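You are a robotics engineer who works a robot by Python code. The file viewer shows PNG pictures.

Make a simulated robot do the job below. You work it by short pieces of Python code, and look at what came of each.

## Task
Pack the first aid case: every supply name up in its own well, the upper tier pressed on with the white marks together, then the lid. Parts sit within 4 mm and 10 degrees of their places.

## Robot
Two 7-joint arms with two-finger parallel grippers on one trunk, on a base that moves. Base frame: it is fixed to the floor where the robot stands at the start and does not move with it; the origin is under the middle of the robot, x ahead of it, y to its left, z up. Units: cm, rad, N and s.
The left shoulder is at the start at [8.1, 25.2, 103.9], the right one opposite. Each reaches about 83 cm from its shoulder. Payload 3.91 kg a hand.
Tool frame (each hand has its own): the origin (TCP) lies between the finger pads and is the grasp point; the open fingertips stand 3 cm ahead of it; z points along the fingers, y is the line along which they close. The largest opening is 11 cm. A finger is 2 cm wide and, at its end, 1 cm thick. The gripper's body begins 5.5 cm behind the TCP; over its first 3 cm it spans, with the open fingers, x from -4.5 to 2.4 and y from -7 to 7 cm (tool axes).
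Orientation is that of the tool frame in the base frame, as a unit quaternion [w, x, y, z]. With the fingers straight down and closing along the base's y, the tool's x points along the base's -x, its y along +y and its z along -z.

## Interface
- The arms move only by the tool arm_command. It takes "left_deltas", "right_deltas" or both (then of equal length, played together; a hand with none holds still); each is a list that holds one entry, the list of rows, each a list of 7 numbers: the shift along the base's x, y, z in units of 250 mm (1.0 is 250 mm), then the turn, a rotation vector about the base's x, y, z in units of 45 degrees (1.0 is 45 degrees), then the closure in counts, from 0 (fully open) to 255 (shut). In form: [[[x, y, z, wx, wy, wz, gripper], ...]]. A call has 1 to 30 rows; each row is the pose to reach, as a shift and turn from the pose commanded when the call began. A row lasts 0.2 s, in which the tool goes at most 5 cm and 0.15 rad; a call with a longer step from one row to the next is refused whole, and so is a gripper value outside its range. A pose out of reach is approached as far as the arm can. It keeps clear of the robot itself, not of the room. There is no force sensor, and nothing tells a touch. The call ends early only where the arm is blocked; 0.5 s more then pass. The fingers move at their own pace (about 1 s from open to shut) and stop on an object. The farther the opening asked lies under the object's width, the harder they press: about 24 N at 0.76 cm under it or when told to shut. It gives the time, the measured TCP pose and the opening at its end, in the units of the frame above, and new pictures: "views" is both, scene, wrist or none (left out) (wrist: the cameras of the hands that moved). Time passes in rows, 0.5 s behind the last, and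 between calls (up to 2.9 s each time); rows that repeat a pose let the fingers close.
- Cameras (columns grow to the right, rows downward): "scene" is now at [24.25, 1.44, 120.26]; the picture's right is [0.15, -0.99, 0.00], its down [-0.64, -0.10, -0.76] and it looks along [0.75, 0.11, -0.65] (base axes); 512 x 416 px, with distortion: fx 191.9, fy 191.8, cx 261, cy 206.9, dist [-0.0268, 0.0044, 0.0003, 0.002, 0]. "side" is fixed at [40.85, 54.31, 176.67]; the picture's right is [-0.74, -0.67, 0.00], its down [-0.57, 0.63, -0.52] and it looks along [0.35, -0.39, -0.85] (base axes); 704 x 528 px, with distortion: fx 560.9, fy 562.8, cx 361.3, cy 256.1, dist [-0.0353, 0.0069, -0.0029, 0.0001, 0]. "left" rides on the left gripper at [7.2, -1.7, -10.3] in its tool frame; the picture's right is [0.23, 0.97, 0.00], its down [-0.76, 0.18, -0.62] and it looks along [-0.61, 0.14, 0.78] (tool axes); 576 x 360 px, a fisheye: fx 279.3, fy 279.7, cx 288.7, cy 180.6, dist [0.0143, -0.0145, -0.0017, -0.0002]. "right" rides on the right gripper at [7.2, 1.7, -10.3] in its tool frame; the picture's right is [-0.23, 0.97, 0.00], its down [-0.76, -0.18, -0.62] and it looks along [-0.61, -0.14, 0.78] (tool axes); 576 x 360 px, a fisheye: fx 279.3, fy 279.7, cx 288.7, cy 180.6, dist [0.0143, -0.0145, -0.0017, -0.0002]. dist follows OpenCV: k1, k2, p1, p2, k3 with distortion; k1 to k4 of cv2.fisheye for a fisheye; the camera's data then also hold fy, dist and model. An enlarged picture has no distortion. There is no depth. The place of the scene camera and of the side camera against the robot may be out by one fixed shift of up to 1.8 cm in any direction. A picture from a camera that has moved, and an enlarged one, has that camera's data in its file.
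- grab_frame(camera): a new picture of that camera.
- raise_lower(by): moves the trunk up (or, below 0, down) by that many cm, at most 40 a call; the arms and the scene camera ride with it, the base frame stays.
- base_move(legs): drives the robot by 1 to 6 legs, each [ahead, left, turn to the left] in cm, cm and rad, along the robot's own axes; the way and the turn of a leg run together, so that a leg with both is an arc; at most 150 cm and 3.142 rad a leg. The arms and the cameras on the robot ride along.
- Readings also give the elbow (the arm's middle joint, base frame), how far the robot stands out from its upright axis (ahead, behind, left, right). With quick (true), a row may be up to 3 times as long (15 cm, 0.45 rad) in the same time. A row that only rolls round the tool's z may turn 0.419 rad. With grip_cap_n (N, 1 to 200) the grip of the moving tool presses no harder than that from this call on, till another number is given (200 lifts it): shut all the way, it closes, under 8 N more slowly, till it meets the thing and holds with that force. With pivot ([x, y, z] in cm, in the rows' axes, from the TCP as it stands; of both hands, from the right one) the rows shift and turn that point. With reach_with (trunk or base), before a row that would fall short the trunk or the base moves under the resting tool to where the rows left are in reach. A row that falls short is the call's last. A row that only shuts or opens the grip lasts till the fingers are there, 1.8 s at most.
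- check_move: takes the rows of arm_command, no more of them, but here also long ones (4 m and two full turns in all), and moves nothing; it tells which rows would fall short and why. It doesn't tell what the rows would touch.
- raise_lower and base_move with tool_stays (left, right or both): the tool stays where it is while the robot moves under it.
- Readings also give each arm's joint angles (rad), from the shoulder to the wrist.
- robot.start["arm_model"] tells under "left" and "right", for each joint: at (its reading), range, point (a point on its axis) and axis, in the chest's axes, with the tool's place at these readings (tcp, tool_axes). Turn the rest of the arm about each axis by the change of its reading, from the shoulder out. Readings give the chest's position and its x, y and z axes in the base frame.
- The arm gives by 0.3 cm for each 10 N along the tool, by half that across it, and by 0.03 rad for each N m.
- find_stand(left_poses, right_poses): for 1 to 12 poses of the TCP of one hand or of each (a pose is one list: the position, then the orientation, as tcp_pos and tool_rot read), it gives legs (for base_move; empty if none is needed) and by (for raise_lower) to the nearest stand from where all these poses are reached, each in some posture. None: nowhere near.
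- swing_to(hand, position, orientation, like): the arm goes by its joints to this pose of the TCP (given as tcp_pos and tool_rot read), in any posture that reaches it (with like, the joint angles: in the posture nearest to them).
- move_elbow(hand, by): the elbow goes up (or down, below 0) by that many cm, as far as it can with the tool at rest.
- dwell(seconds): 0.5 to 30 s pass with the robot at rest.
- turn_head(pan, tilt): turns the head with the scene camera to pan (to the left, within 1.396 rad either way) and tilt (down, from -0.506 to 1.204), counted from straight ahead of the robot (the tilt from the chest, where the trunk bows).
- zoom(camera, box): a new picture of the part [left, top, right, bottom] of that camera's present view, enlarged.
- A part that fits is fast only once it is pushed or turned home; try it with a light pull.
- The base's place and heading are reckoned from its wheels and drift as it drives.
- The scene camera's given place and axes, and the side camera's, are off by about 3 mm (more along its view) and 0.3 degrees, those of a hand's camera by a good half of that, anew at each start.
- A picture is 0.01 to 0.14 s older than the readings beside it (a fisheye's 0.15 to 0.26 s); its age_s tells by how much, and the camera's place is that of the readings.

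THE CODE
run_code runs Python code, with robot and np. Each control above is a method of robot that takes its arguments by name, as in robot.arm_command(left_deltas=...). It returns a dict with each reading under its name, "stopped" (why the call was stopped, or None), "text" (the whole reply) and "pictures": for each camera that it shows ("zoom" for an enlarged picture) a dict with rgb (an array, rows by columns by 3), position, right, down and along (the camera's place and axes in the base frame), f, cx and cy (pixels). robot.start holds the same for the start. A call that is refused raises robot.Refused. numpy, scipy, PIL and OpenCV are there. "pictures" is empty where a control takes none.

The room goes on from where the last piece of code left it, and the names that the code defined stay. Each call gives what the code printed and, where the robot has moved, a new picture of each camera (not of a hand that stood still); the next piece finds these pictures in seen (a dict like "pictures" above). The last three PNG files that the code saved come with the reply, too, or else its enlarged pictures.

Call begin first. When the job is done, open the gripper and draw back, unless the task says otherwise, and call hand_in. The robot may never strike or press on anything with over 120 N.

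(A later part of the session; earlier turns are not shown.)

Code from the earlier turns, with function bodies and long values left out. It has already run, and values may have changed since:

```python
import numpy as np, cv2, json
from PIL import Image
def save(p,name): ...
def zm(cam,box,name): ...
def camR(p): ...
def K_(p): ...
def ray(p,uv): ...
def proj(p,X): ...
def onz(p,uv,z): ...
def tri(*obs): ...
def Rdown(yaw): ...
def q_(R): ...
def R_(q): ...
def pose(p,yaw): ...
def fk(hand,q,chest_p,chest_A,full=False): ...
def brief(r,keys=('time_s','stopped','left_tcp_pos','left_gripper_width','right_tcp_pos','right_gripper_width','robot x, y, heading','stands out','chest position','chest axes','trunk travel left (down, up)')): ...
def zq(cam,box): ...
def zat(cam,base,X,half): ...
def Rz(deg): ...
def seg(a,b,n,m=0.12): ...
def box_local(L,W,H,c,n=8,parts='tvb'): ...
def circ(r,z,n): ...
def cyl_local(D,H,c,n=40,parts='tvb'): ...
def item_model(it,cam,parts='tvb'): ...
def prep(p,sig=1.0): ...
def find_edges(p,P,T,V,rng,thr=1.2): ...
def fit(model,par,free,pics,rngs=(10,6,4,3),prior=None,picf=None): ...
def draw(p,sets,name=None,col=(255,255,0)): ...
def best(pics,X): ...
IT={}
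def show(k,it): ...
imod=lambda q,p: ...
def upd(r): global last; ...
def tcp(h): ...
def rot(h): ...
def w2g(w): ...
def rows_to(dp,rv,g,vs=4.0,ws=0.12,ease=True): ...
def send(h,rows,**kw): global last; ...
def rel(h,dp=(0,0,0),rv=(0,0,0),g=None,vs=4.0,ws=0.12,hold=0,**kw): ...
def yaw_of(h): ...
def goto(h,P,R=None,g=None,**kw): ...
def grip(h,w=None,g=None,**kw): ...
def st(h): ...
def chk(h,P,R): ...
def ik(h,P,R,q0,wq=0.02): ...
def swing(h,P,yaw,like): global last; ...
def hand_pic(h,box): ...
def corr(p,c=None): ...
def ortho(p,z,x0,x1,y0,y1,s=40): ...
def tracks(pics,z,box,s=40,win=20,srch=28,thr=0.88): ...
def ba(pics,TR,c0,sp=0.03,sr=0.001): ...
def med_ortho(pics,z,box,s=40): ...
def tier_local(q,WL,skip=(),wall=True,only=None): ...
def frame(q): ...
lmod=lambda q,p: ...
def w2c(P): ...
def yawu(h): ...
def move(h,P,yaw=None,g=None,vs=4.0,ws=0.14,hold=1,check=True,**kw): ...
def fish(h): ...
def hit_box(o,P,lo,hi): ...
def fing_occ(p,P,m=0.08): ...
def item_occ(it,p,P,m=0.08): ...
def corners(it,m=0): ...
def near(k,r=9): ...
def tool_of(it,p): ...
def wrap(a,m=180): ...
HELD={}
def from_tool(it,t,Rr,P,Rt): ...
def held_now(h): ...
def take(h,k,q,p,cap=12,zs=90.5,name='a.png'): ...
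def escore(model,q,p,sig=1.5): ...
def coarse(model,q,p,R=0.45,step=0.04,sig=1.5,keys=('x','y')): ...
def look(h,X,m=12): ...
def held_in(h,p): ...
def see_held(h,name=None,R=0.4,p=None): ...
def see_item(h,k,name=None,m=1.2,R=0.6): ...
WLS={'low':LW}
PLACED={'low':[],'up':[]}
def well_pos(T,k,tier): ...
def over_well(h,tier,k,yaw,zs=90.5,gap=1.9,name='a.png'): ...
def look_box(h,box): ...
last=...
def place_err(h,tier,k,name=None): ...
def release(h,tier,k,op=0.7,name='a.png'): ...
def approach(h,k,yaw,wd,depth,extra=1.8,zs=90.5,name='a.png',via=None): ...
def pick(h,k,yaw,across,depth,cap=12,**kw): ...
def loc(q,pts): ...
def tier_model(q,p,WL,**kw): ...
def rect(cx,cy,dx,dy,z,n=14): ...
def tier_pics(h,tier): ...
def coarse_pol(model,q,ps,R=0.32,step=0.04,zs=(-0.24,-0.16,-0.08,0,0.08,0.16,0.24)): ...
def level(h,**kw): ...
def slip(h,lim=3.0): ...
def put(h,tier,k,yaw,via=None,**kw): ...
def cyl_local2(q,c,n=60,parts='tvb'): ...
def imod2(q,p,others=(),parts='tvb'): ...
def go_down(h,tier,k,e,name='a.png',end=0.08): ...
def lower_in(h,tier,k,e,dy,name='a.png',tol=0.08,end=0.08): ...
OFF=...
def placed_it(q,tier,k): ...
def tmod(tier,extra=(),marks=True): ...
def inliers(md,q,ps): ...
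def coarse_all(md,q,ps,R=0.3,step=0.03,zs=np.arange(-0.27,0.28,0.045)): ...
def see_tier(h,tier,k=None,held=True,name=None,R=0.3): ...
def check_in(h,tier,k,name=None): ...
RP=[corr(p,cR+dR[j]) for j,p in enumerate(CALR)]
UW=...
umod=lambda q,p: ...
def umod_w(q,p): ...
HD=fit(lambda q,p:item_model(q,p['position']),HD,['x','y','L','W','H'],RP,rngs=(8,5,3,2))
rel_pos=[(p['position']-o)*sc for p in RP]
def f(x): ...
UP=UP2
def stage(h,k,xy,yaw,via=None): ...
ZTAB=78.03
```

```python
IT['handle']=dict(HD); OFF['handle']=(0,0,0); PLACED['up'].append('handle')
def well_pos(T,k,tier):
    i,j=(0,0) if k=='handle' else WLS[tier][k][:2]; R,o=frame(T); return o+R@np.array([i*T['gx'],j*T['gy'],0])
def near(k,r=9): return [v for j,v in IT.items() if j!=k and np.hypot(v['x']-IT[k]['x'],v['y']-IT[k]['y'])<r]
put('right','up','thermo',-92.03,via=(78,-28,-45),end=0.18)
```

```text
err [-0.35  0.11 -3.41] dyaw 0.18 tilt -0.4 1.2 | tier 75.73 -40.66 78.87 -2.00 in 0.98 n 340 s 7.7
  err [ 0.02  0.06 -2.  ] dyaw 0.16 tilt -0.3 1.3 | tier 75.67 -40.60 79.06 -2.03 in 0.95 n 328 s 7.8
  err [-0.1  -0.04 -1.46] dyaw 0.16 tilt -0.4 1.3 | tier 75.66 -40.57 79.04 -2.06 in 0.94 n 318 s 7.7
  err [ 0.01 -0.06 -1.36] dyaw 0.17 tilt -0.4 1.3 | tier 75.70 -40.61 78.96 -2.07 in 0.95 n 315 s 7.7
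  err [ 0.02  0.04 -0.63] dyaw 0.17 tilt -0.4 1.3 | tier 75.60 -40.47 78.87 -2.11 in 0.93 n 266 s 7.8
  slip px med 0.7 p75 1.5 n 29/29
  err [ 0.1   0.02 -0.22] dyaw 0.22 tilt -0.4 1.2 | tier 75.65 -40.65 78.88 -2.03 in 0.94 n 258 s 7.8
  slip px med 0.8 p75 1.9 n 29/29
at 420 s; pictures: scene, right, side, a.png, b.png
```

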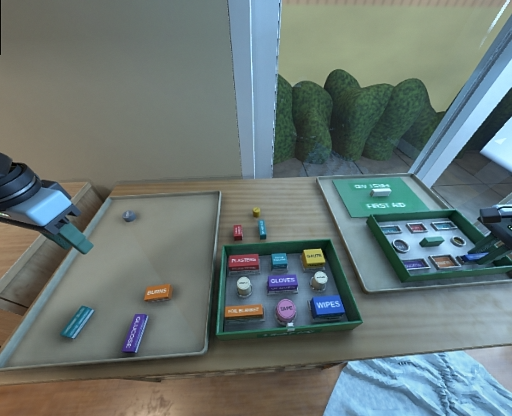

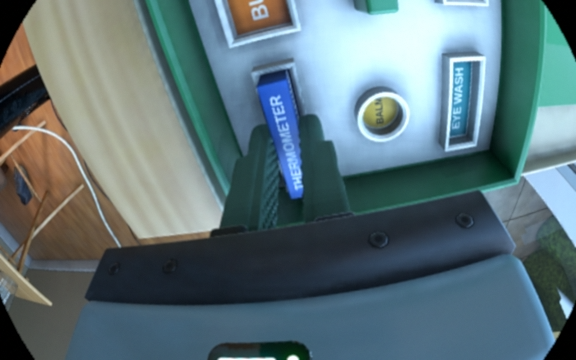

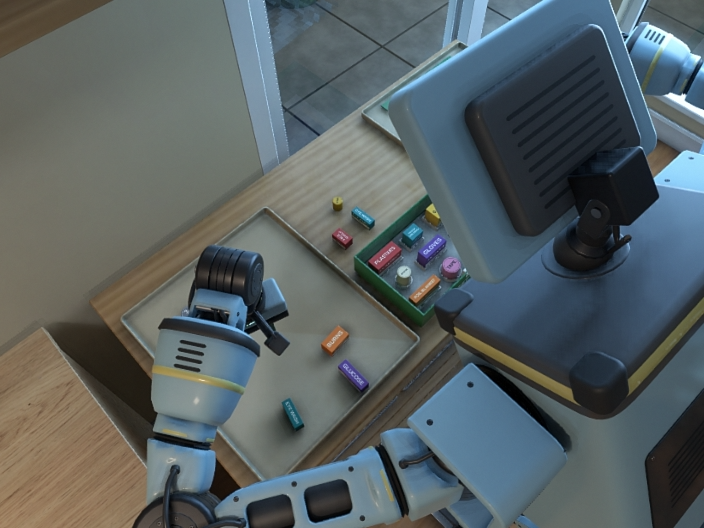

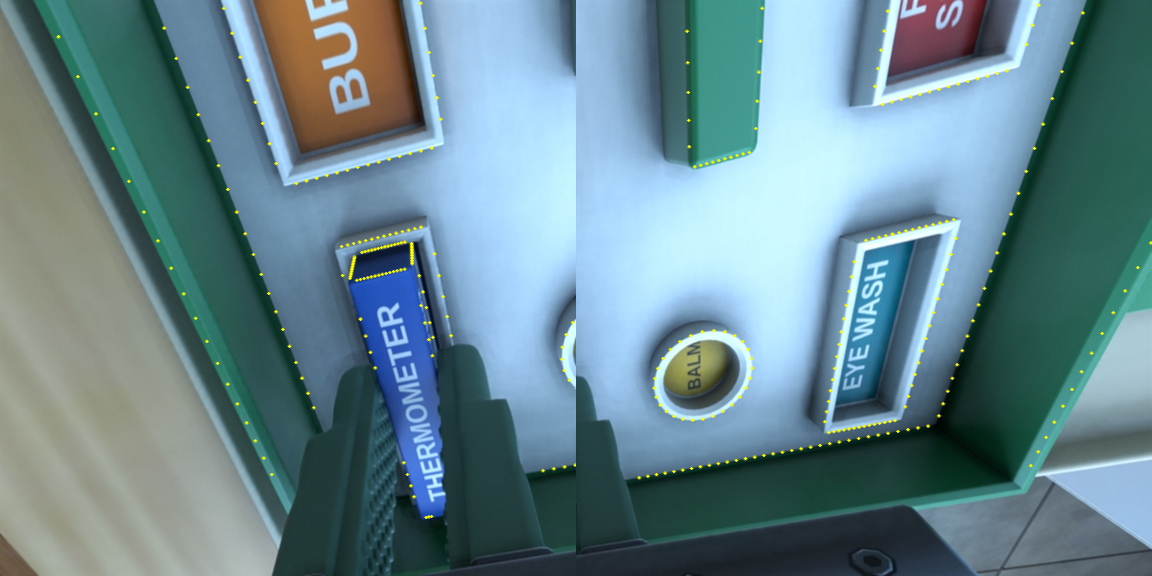

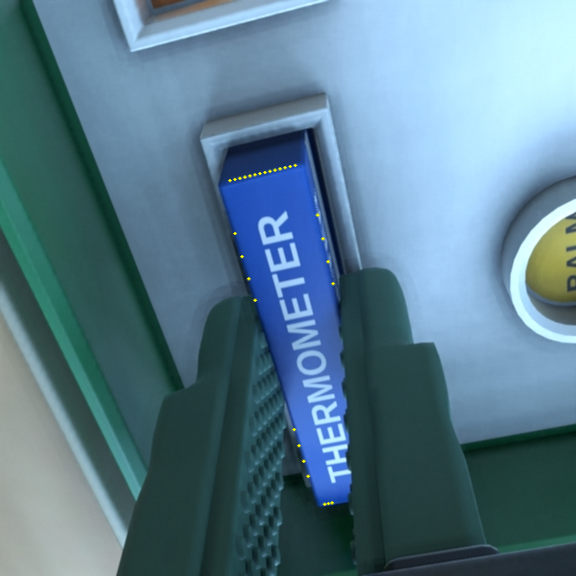

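```python
q=release('right','up','thermo',name='c.png')
for k in ('eye2','face','balm'): IT[k]['z']=78.05
q,p=pick('right','eye2',0,'W',1.05,extra=1.6,zs=89.5,via=(78,-28,-45))
put('right','up','eye2',-92.03,via=(80,-28,-45),end=0.14)
```

```text
SEATED? thermo off [-0.05 -0.13 -0.07] dyaw 0.4 in 0.98 tier in 0.96
hover eye2 [85.83  2.12 77.89] moved [ 0.03 -0.01 -0.16] yaw -0.1 in 0.95
  in tool [0.07 0.22 4.2 ] dyaw -0.1 in 0.90
  in tool [-0.01 -0.01  4.08] dyaw -0.0 in 0.90
closed 1.65
held eye2 t [-0.03 -0.02  4.21] tilt [-0.4  1.7] dyaw -0.7 in 0.94 n 79 s 13.6 w 1.65
  err [ 0.03  0.08 -3.96] dyaw 0.32 tilt -1.8 0.4 | tier 75.48 -40.62 79.07 -2.47 in 0.87 n 467 s 7.0
  err [ 0.01 -0.08 -1.91] dyaw 0.29 tilt -1.6 0.5 | tier 75.58 -40.81 78.96 -1.99 in 0.92 n 401 s 7.4
  err [ 0.02  0.1  -1.27] dyaw -0.17 tilt -1.7 0.5 | tier 75.55 -40.60 79.05 -2.35 in 0.94 n 383 s 7.0
  err [ 0.02  0.08 -1.27] dyaw -0.16 tilt -1.7 0.5 | tier 75.54 -40.62 79.05 -2.35 in 0.95 n 377 s 7.0
  err [-0.07  0.07 -0.81] dyaw -0.14 tilt -1.6 0.2 | tier 75.55 -40.58 78.97 -2.51 in 0.91 n 371 s 6.7
Traceback (most recent call last):
  File "code67", line 5, in <module>
    put('right','up','eye2',-92.03,via=(80,-28,-45),end=0.14)
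    ~~~^^^^^^^^^^^^^^^^^^^^^^^^^^^^^^^^^^^^^^^^^^^^^^^^^^^^^^
  File "code47", line 21, in put
    e,dy,T,p=lower_in(h,tier,k,e,dy,**kw); assert abs(e[2])<0.3
             ~~~~~~~~^^^^^^^^^^^^^^^^^^^^
  File "code54", line 15, in lower_in
    return go_down(h,tier,k,e,name,end)
  File "code54", line 4, in go_down
    assert e[2]>-0.8 and np.hypot(e[0],e[1])<0.25
           ^^^^^^^^^^^^^^^^^^^^^^^^^^^^^^^^^^^^^^
AssertionError
at 442 s; pictures: scene, right, side, c.png, b.png, a.png
```

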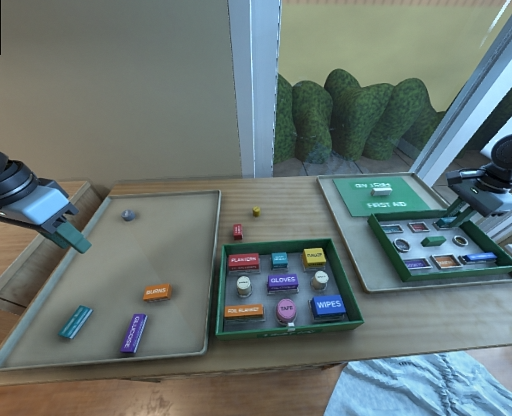

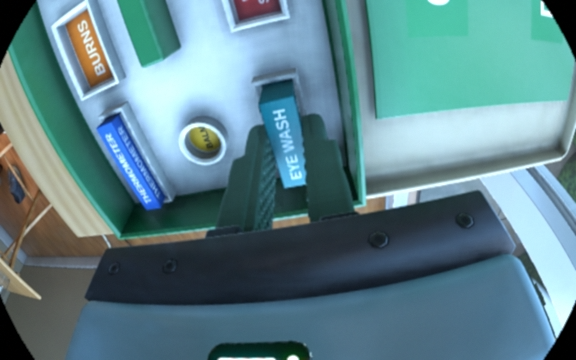

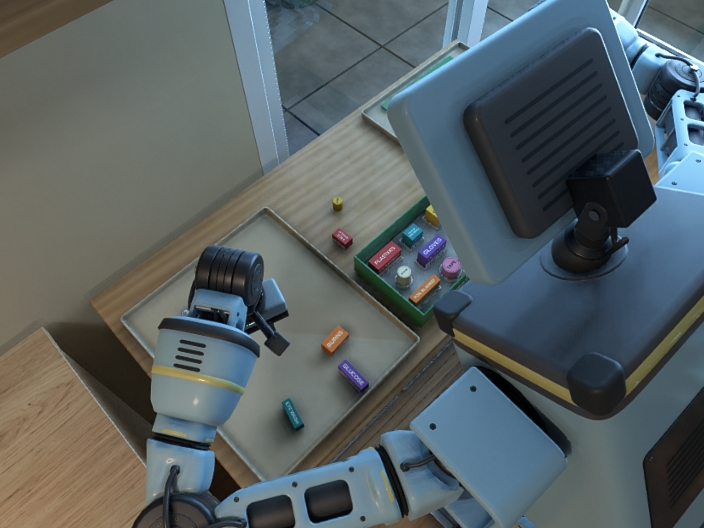

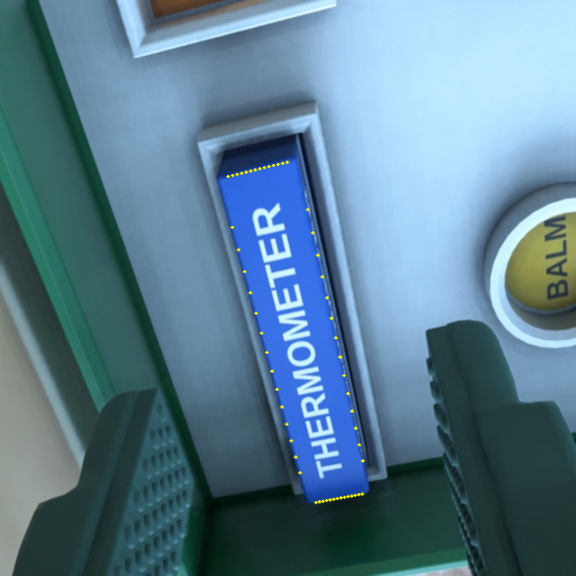

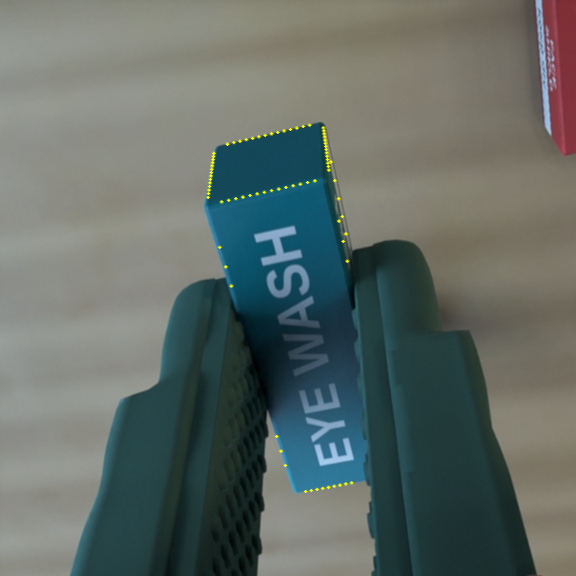

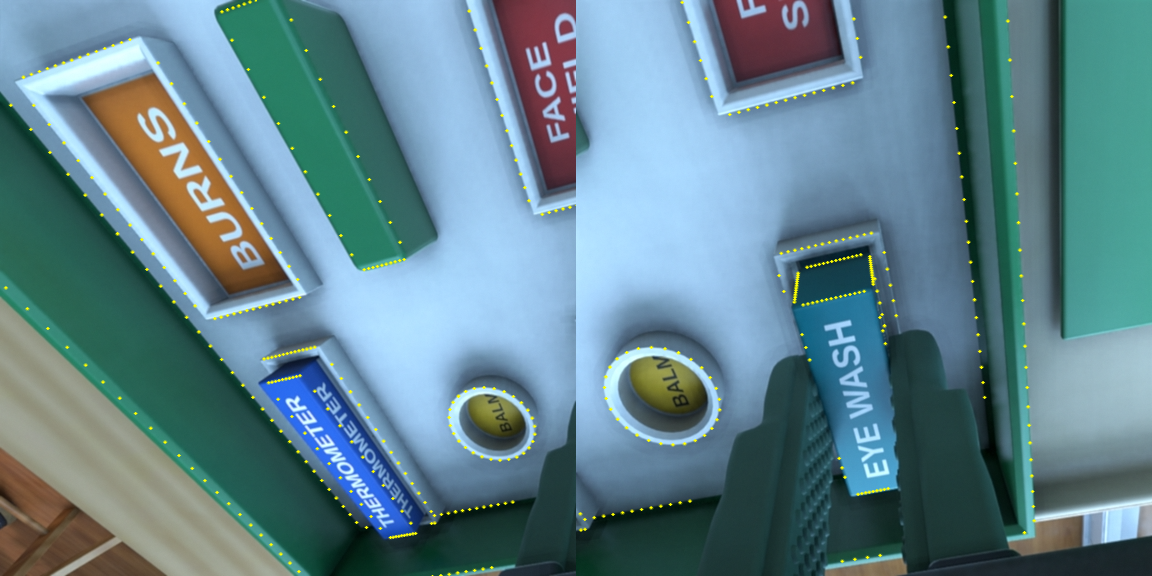

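```python
slip('right')
ps=tier_pics('right','up'); T,p=see_tier('right','up'); md=tmod('up',[held_in('right',p)])
for hw in np.arange(2.9,3.6,0.07): print('%.2f'%hw,round(inliers(md,dict(T,A=17.91,B=25.77,Hw=hw),ps)),end=' | ')
RP2=[dict(p_,position=frame(UP)[1]+rp) for p_,rp in zip(RP,rel_pos)]
print()
for hw in np.arange(2.9,3.6,0.07): print('%.2f'%hw,round(inliers(umod,dict(UP,A=17.91,B=25.77,Hw=hw),RP2)),end=' | ')
save(look('right',np.array([frame(UP)[1]+[9,-13,3],frame(UP)[1]+[7,-9,3],frame(UP)[1]+[10,-9,3]])),'c.png')
```

```text
slip px med 2.0 p75 2.9 n 32/32
2.90 251 | 2.97 230 | 3.04 230 | 3.11 239 | 3.18 237 | 3.25 246 | 3.32 243 | 3.39 252 | 3.46 249 | 3.53 244 | 3.60 237 | 
2.90 7144 | 2.97 7187 | 3.04 7391 | 3.11 7594 | 3.18 7434 | 3.25 7333 | 3.32 7668 | 3.39 7957 | 3.46 7669 | 3.53 7246 | 3.60 7081 |
at 442 s; pictures: b.png, c.png
```

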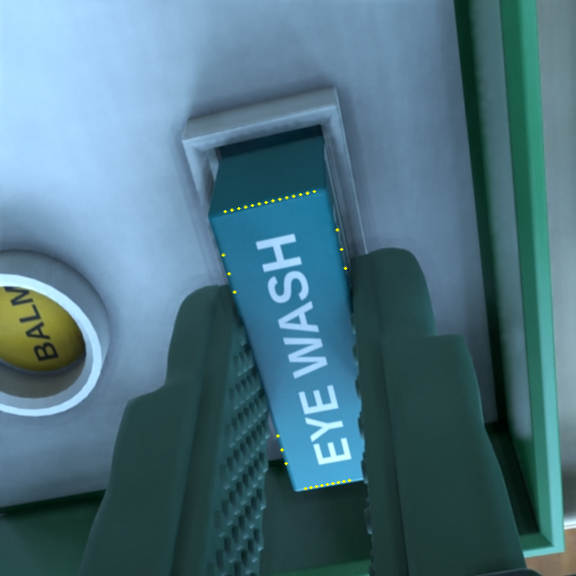

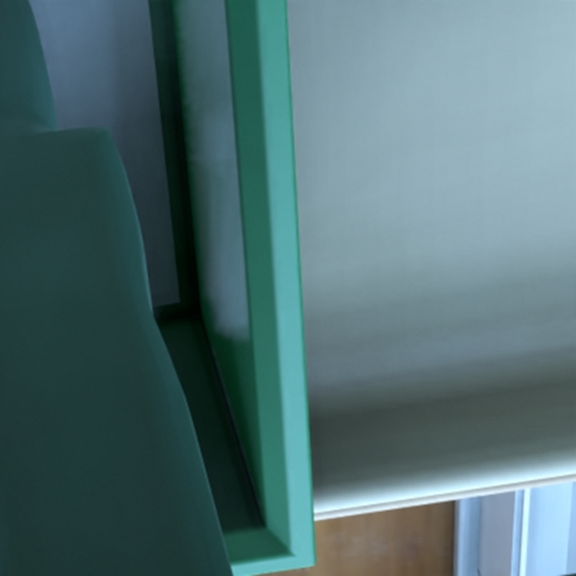

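```python
U2=fit(umod,dict(UP,A=17.91,B=25.77,Hw=3.39),['A','B','Hw'],RP2,rngs=(2,2)); print(U2['A'],U2['B'],U2['Hw'],U2['_in'])
UP.update(A=U2['A'],B=U2['B'],Hw=U2['Hw'])
def go_down(h,tier,k,e,name='a.png',end=0.08):
    rel(h,(e[0]*.6,e[1]*.6,e[2]+0.5),vs=0.3,hold=1); e,dy,T,p=place_err(h,tier,k,name)
    assert e[2]>-0.85 and np.hypot(e[0],e[1])<0.25
    slip(h)
    rel(h,(e[0]*.5,e[1]*.5,e[2]+end),vs=0.3,hold=1); out=place_err(h,tier,k,name); slip(h); return out
e,dy,T,p=place_err('right','up','eye2'); e,dy,T,p=go_down('right','up','eye2',e,end=0.12)
```

```text
17.91385510520136 25.70767103443143 3.403893493401258 0.9862936112369732
  err [-0.07  0.07 -0.82] dyaw -0.13 tilt -1.6 0.2 | tier 75.55 -40.58 78.96 -2.50 in 0.91 n 376 s 7.2
  err [ 0.01  0.09 -0.16] dyaw 0.05 tilt -1.6 0.5 | tier 75.53 -40.63 79.08 -2.24 in 0.92 n 364 s 7.5
  slip px med 2.2 p75 3.0 n 32/32
  err [-0.   -0.01 -0.22] dyaw 0.14 tilt -1.7 0.4 | tier 75.65 -40.77 78.93 -2.09 in 0.89 n 371 s 7.6
  slip px med 2.2 p75 3.0 n 32/32
at 443 s; pictures: scene, right, side, a.png, b.png
```

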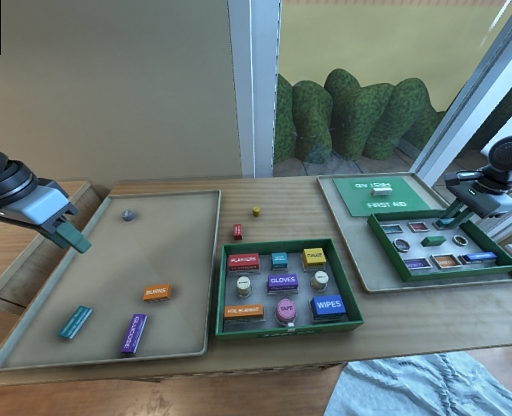

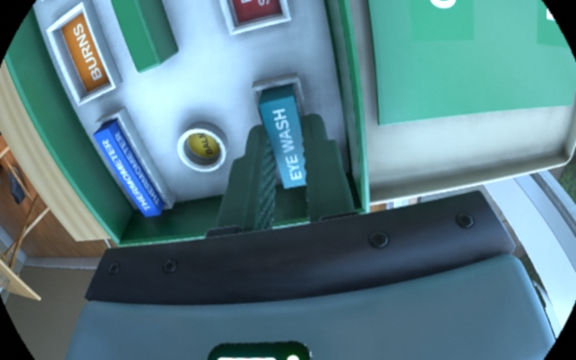

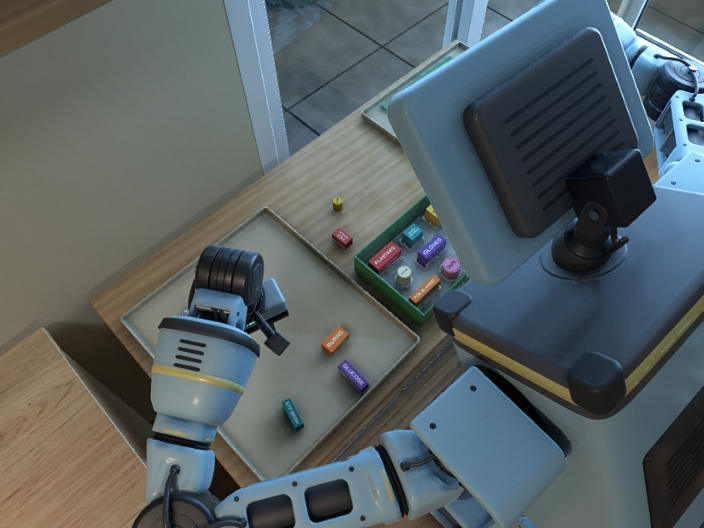

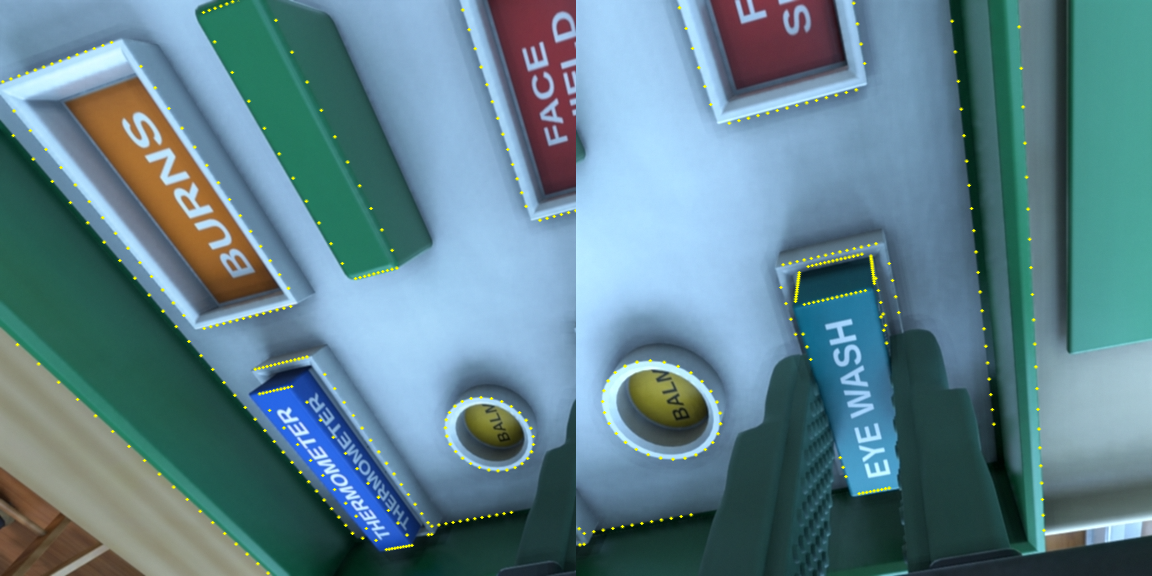

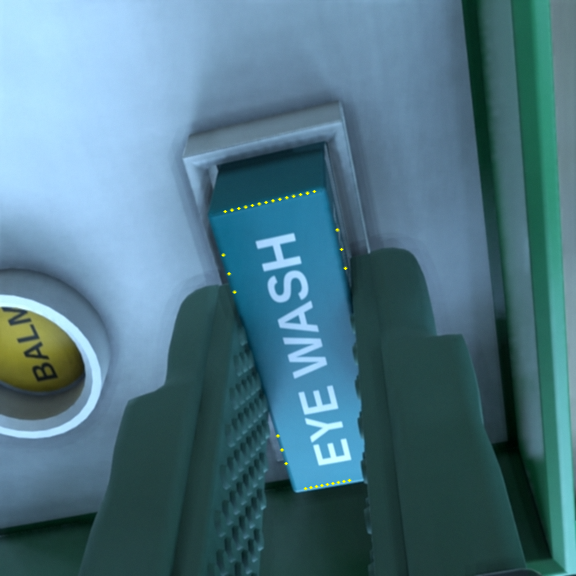

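```python
def pick(h,k,yaw,across,depth,cap=12,zs=90.5,**kw):
    q,p=approach(h,k,yaw,IT[k][across],depth,zs=zs,**kw); return take(h,k,q,p,cap=cap,zs=zs,name='b.png')
q=release('right','up','eye2',name='c.png')
for k in ('face','balm'): IT[k]['z']=77.97
q,p=pick('right','balm',-50.6,'W',1.3,extra=1.6,zs=89,via=(80,-28,-70))
put('right','up','balm',-92.03,via=(82,-28,-70),end=0.1)
```

```text
SEATED? eye2 off [ 0.06 -0.   -0.08] dyaw 0.5 in 1.00 tier in 0.95
hover balm [92.15  3.17 78.21] moved [-0.03  0.04  0.24] yaw 0.0 in 0.83
  in tool [0.02 0.03 4.38] dyaw -39.3 in 0.74
  in tool [0.08 0.02 4.07] dyaw -39.3 in 0.82
closed 2.11
held balm t [0.05 0.08 4.08] tilt [-0.1  0. ] dyaw -39.3 in 0.81 n 108 s 13.3 w 2.11
  err [ 0.07 -0.34 -3.8 ] dyaw 0.00 tilt 0.3 -0.0 | tier 75.63 -40.61 79.03 -2.08 in 0.91 n 385 s 7.5
  err [-0.13  0.23 -2.05] dyaw 0.00 tilt 0.2 -0.0 | tier 75.57 -40.58 78.96 -1.95 in 0.91 n 370 s 7.3
  err [ 0.02 -0.05 -1.34] dyaw 0.00 tilt 0.2 -0.0 | tier 75.56 -40.58 78.98 -2.01 in 0.91 n 368 s 7.2
  err [-0.02 -0.11 -0.5 ] dyaw 0.00 tilt 0.2 0.0 | tier 75.67 -40.82 79.01 -2.02 in 0.88 n 335 s 7.2
  slip px med 1.0 p75 2.6 n 74/74
  err [-0.02 -0.11 -0.37] dyaw 0.00 tilt 0.3 -0.1 | tier 75.56 -40.74 78.89 -2.05 in 0.92 n 333 s 7.5
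  slip px med 0.6 p75 1.6 n 74/74
Traceback (most recent call last):
  File "code70", line 7, in <module>
    put('right','up','balm',-92.03,via=(82,-28,-70),end=0.1)
    ~~~^^^^^^^^^^^^^^^^^^^^^^^^^^^^^^^^^^^^^^^^^^^^^^^^^^^^^
  File "code47", line 21, in put
    e,dy,T,p=lower_in(h,tier,k,e,dy,**kw); assert abs(e[2])<0.3
                                                  ^^^^^^^^^^^^^
AssertionError
at 466 s; pictures: scene, right, side, c.png, a.png, b.png
```

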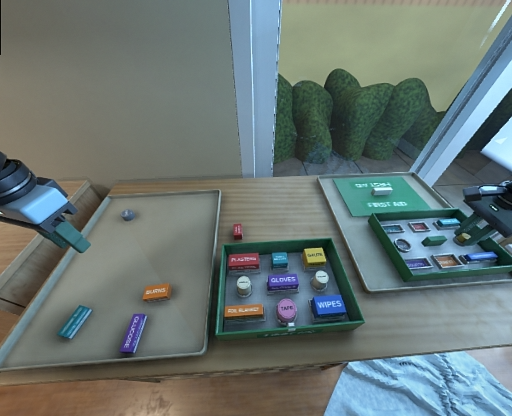

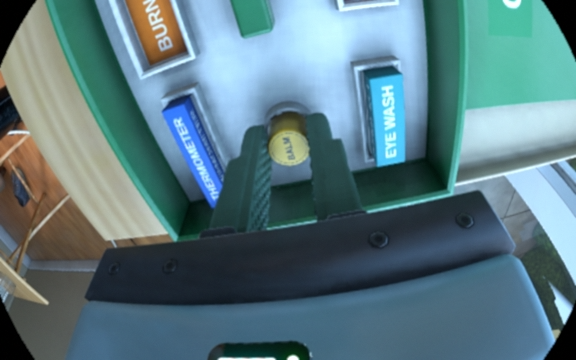

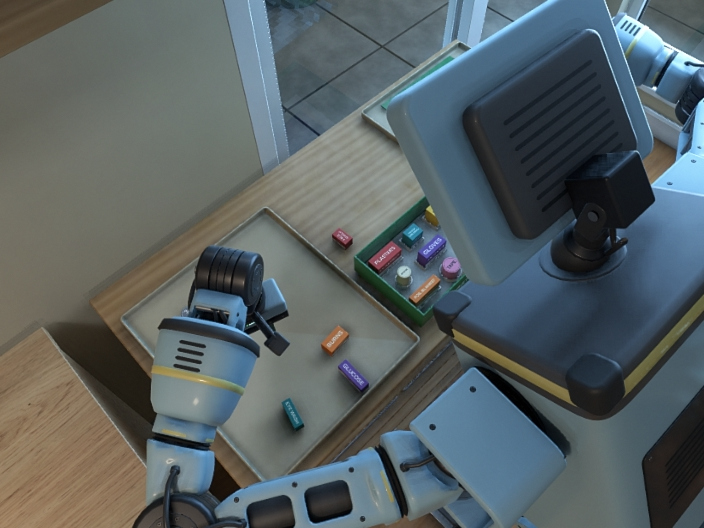

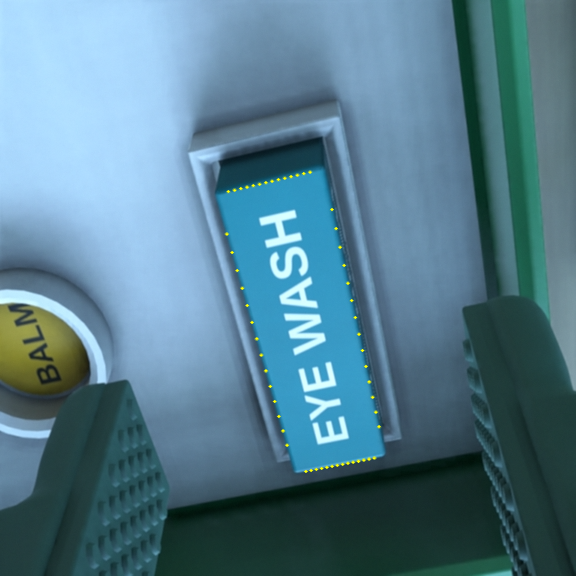

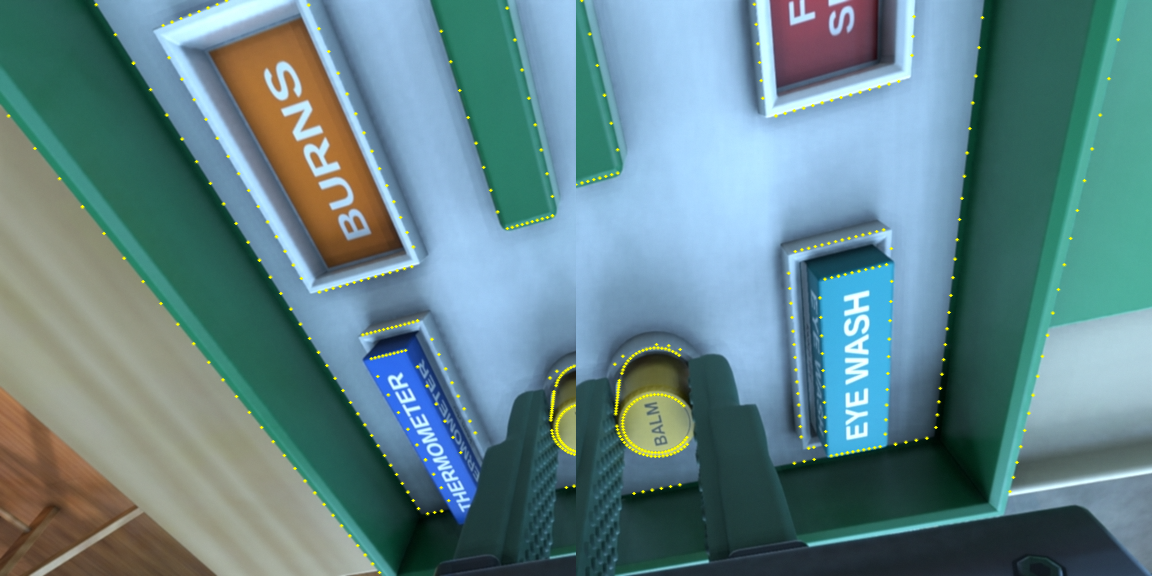

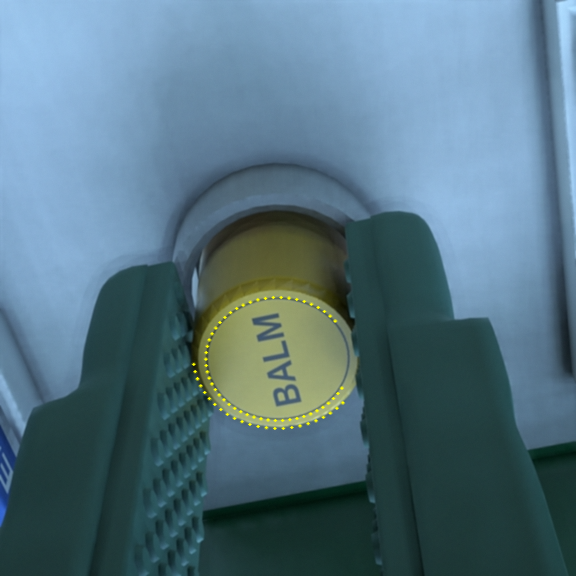

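```python
rel('right',(0,-0.06,-0.15),hold=1); e,dy,T,p=place_err('right','up','balm')
q=release('right','up','balm',name='c.png')
def put(h,tier,k,yaw,via=None,**kw):
    if via is not None: move(h,[via[0],via[1],tcp(h)[2]],via[2],hold=0)
    e,dy,T,p=over_well(h,tier,k,yaw); assert T['_in']>0.8
    e,dy,T,p=lower_in(h,tier,k,e,dy,**kw); assert abs(e[2])<0.4
q,p=pick('right','face',0,'W',1.02,extra=1.6,zs=89.5,via=(80,-25,-45))
put('right','up','face',87.97,via=(82,-25,40),end=0.1)
```

```text
err [-0.02 -0.1  -0.37] dyaw 0.00 tilt 0.4 -0.2 | tier 75.57 -40.75 78.86 -2.09 in 0.88 n 340 s 7.4
SEATED? balm off [-0.02 -0.04  0.19] dyaw 0.0 in 0.90 tier in 0.90
hover face [85.38  8.9  77.82] moved [-0.08 -0.2  -0.15] yaw -0.5 in 0.90
  in tool [-0.01 -0.15  4.09] dyaw 0.0 in 0.90
  in tool [-0.02  0.07  4.  ] dyaw -0.1 in 0.90
closed 2.1
held face t [-0.04 -0.01  4.1 ] tilt [-0.1  1.6] dyaw -0.9 in 0.96 n 77 s 14.0 w 2.1
  err [-0.18 -0.12 -3.94] dyaw 1.06 tilt -1.7 -0.0 | tier 75.65 -40.70 78.93 -2.11 in 0.96 n 397 s 7.7
  err [ 0.1  -0.05 -1.76] dyaw -0.28 tilt -1.6 0.0 | tier 75.66 -40.74 79.04 -2.17 in 0.97 n 334 s 7.6
  err [-0.02  0.01 -1.34] dyaw -0.25 tilt -1.7 -0.1 | tier 75.70 -40.62 79.11 -2.14 in 0.97 n 312 s 7.6
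  err [-0.02  0.02 -0.74] dyaw -0.28 tilt -1.7 -0.1 | tier 75.56 -40.53 78.84 -2.20 in 0.97 n 294 s 7.4
  slip px med 0.4 p75 0.5 n 31/31
  err [0.   0.02 0.01] dyaw -0.30 tilt -1.6 -0.0 | tier 75.42 -40.77 78.91 -2.25 in 0.97 n 268 s 7.1
  slip px med 0.4 p75 0.5 n 31/31
at 489 s; pictures: scene, right, side, c.png, a.png, b.png
```

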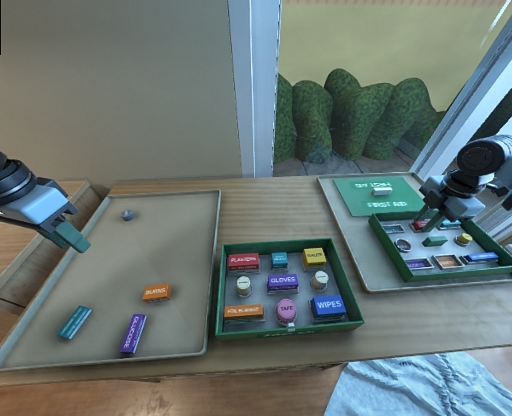

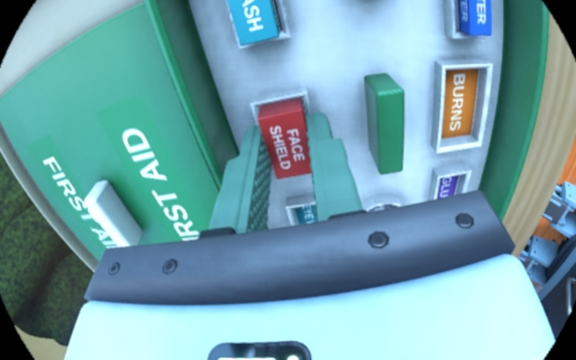

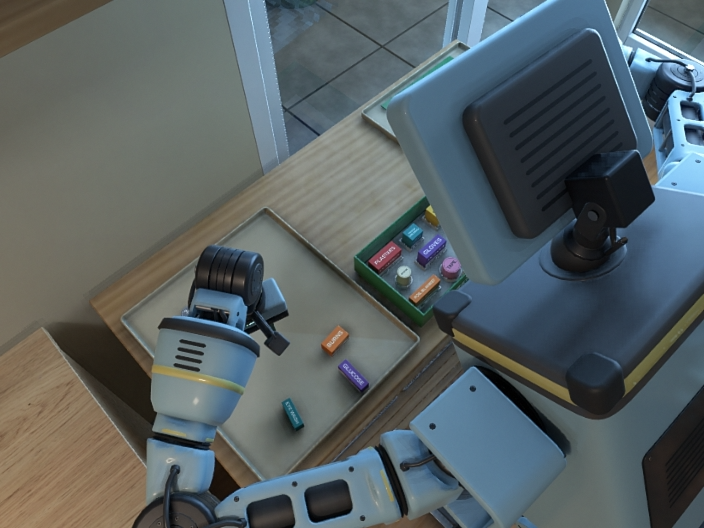

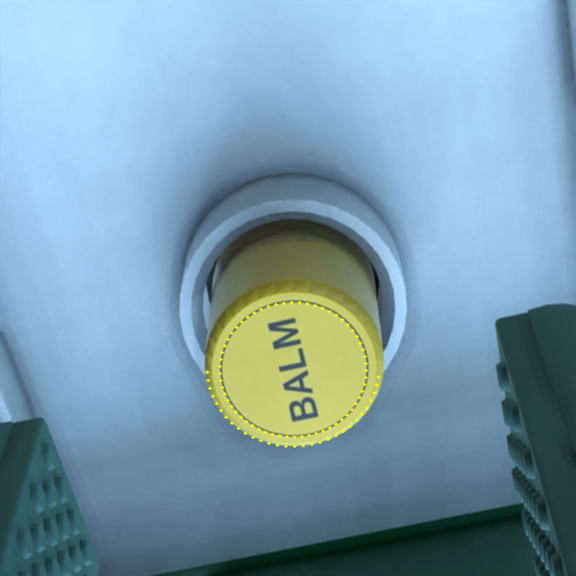

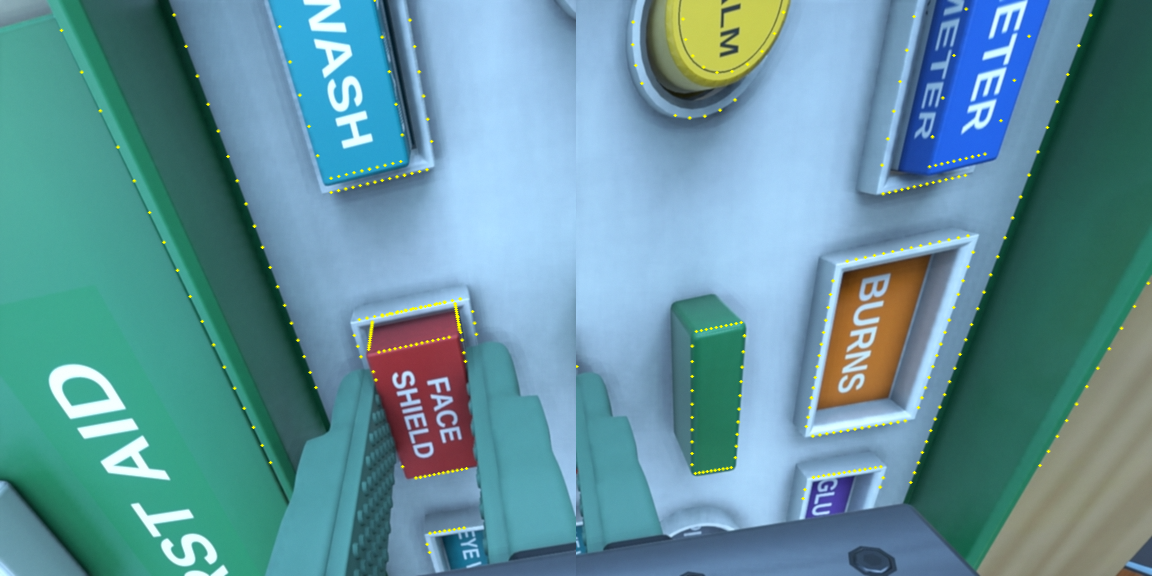

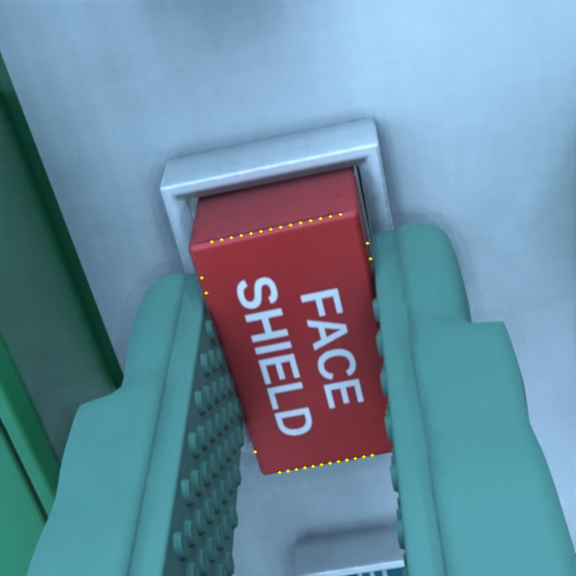

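```python
q=release('right','up','face',name='c.png')
move('right',[74,-38,94],20)
for k,y in (('glucose',-5),('eye1',-18),('burns',-87.6),('pins',0)):
    it=IT[k]
    for z in (82.2,90.5): print(k,z,chk('left',(it['x'],it['y'],z),y)[:220])
for P in ((85,-3),(85,7),(91,2),(90.5,9)): print(P,chk('left',(*P,82),-90)[:100],'|',chk('right',(*P,82),95)[:100])
```

```text
SEATED? face off [-0.04 -0.05  0.04] dyaw 1.0 in 0.88 tier in 0.98
glucose 82.2 left hand would fall short: row 1 (row 1: joint 4 at its end (1 is at the shoulder); short by 4.1 cm and 0.052 rad; the last pose is in reach with the trunk moved by 5.0 cm; with reach_with the robot looks for a place fr
glucose 90.5 left hand would fall short: row 1 (row 1: joint 4 at its end (1 is at the shoulder); short by 3.1 cm and 0.052 rad; the last pose is in reach with the trunk moved by 10.0 cm; with reach_with the robot looks for a place f
eye1 82.2 every row is in reach
eye1 90.5 every row is in reach
burns 82.2 every row is in reach
burns 90.5 every row is in reach
pins 82.2 every row is in reach
pins 90.5 every row is in reach
(85, -3) every row is in reach | every row is in reach
(85, 7) every row is in reach | every row is in reach
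(91, 2) every row is in reach | every row is in reach
(90.5, 9) every row is in reach | every row is in reach
at 494 s; pictures: scene, right, side, c.png
```

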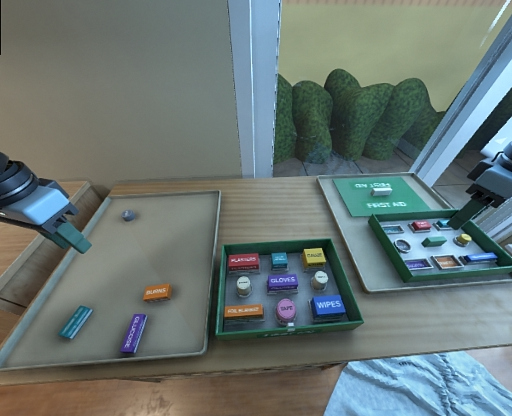

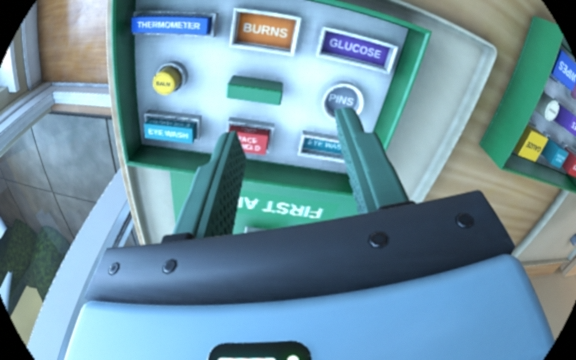

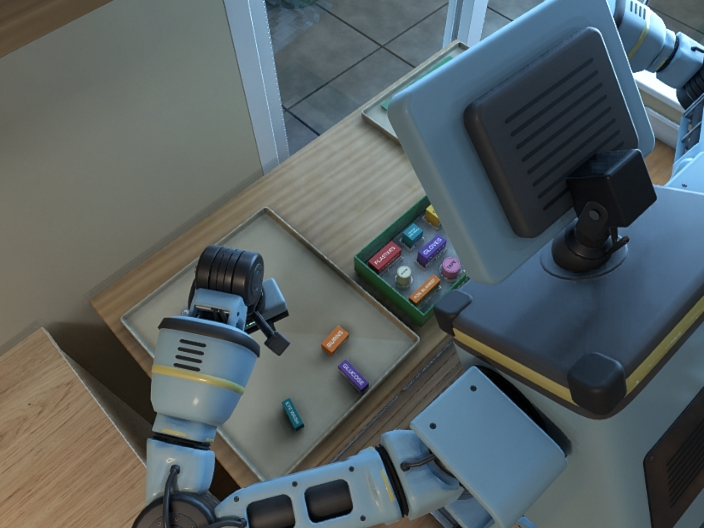

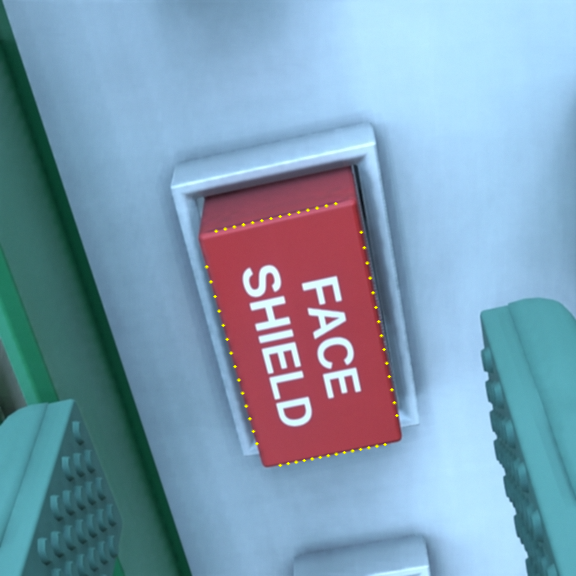

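```python
ZTAB=78.0
IT['pins'].update(L=3.06,W=3.06,ring=2.52)
q,p=pick('left','pins',0,'W',1.15,extra=1.6)
Image.open('b.png').save('p.png')
stage('left','pins',(90.5,9),-90)
q,p=pick('left','burns',-87.6,'W',1.2,extra=1.6)
stage('left','burns',(91,2),-90)
Image.open('p.png').save('a.png')
```

```text
hover pins [94.65 41.16 78.55] moved [-0.19  0.18  0.25] yaw 0.1 in 0.86
  in tool [ 0.08 -0.02  3.92] dyaw 0.2 in 0.80
closed 3.01
held pins t [-0.01  0.02  4.02] tilt [-0.1 -0.4] dyaw 0.2 in 0.95 n 121 s 13.9 w 3.01
  slip px med 0.2 p75 0.5 n 84/84
STAGED pins [90.38  9.1  78.41] yaw -89.8 in 0.85
hover burns [70.74 26.32 78.19] moved [ 0.03 -0.13 -0.11] yaw -87.8 in 0.98
  in tool [0.09 0.37 3.99] dyaw 0.3 in 0.87
  in tool [-0.07 -0.14  3.97] dyaw 0.0 in 0.87
  in tool [-0.06  0.06  3.97] dyaw 0.2 in 0.93
closed 2.64
held burns t [-0.08  0.05  3.97] tilt [-0.8 -0.3] dyaw 0.5 in 0.96 n 82 s 14.0 w 2.64
  slip px med 2.5 p75 2.7 n 36/36
STAGED burns [91.14  2.4  78.01] yaw -90.1 in 0.93
at 524 s; pictures: scene, left, side, b.png, c.png, a.png
```

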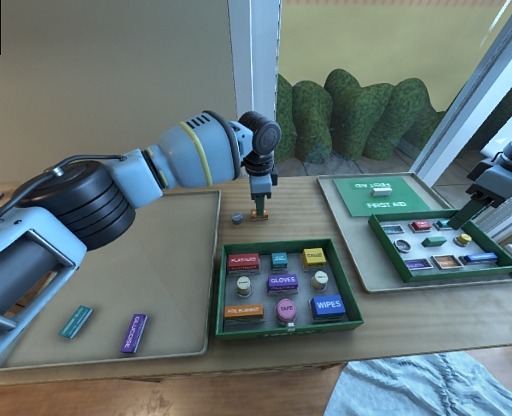

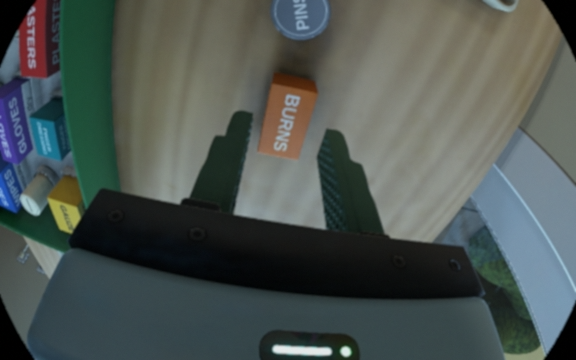

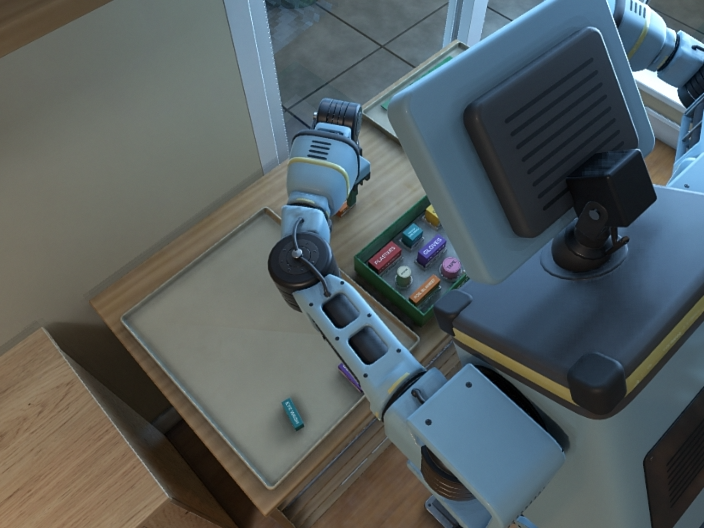

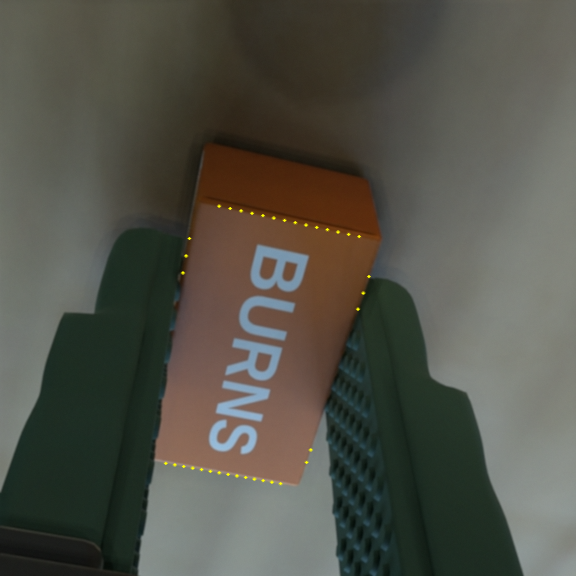

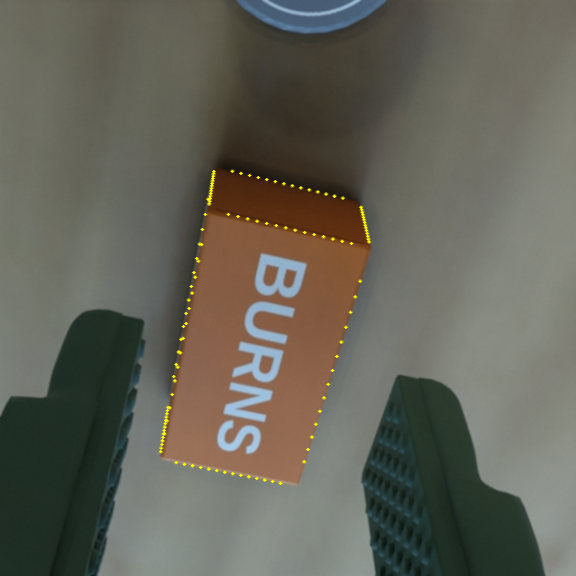

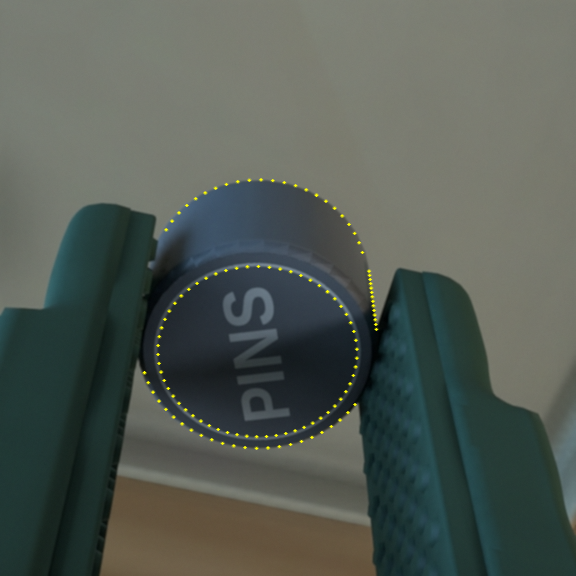

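```python
IT['pins'].update(L=3.09,W=3.09,ring=2.6,z=78.0)
q,p=pick('left','eye1',-18,'W',1.2,extra=1.6,via=(80,25,-50))
stage('left','eye1',(85,7),-90,via=(78,25,-50))
move('left',[*tcp('left')[:2],90.5],hold=0); move('left',[74,29,90],-10)
brief(last); Z_TRUNK=last['chest position'][2]
last=robot.raise_lower(by=10); brief(last); st('left')
it=IT['glucose']
for z in (82.2,86.5,89): print(z,chk('left',(it['x'],it['y'],z),-5)[:220])
```

```text
hover eye1 [66.8  41.27 78.3 ] moved [ 0.07  0.06 -0.  ] yaw -17.5 in 0.92
  in tool [ 0.05 -0.02  4.05] dyaw -0.3 in 0.85
closed 1.62
held eye1 t [0.01 0.03 4.13] tilt [0.  0.3] dyaw 0.1 in 0.87 n 77 s 13.7 w 1.62
  slip px med 1.9 p75 3.7 n 31/31
STAGED eye1 [84.88  7.18 77.74] yaw -90.2 in 0.95
{'time_s': 544.6, 'stopped': None, 'left_tcp_pos': [74.11, 29.03, 89.96], 'left_gripper_width': 2.82, 'right_tcp_pos': [73.67, -38.2, 93.91], 'right_gripper_width': 5.15, 'robot x, y, heading': [30.85, 9.38, -0.111], 'stands out': [53.6, 31.2, 58.7, 62.6], 'chest position': [36.57, 9.03, 106.74], 'chest axes': [[0.837, -0.098, -0.539], [0.116, 0.993, 0.0], [0.535, -0.063, 0.842]], 'trunk travel left (down, up)': [-32.1, 19.3]}
{'time_s': 546.4, 'stopped': None, 'left_tcp_pos': [74.26, 28.88, 99.88], 'left_gripper_width': 2.82, 'right_tcp_pos': [73.86, -38.08, 104.1], 'right_gripper_width': 5.15, 'robot x, y, heading': [30.85, 9.38, -0.111], 'stands out': [53.8, 28.1, 57.2, 61.1], 'chest position': [34.42, 9.27, 116.82], 'chest axes': [[0.904, -0.106, -0.414], [0.116, 0.993, 0.0], [0.411, -0.048, 0.91]], 'trunk travel left (down, up)': [-42.1, 9.3]}
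left t 546.4 tcp [74.26 28.88 99.88] yaw -9.64 zax [-0.0025, -0.0058, -1.0] w 2.82 q [1.578, 0.895, -0.972, 2.162, 1.497, -1.925, 1.122] elb [63.37, 55.74, 108.55]
82.2 every row is in reach
86.5 every row is in reach
89 every row is in reach
at 546 s; pictures: scene, right, left, side, a.png, b.png, c.png
```

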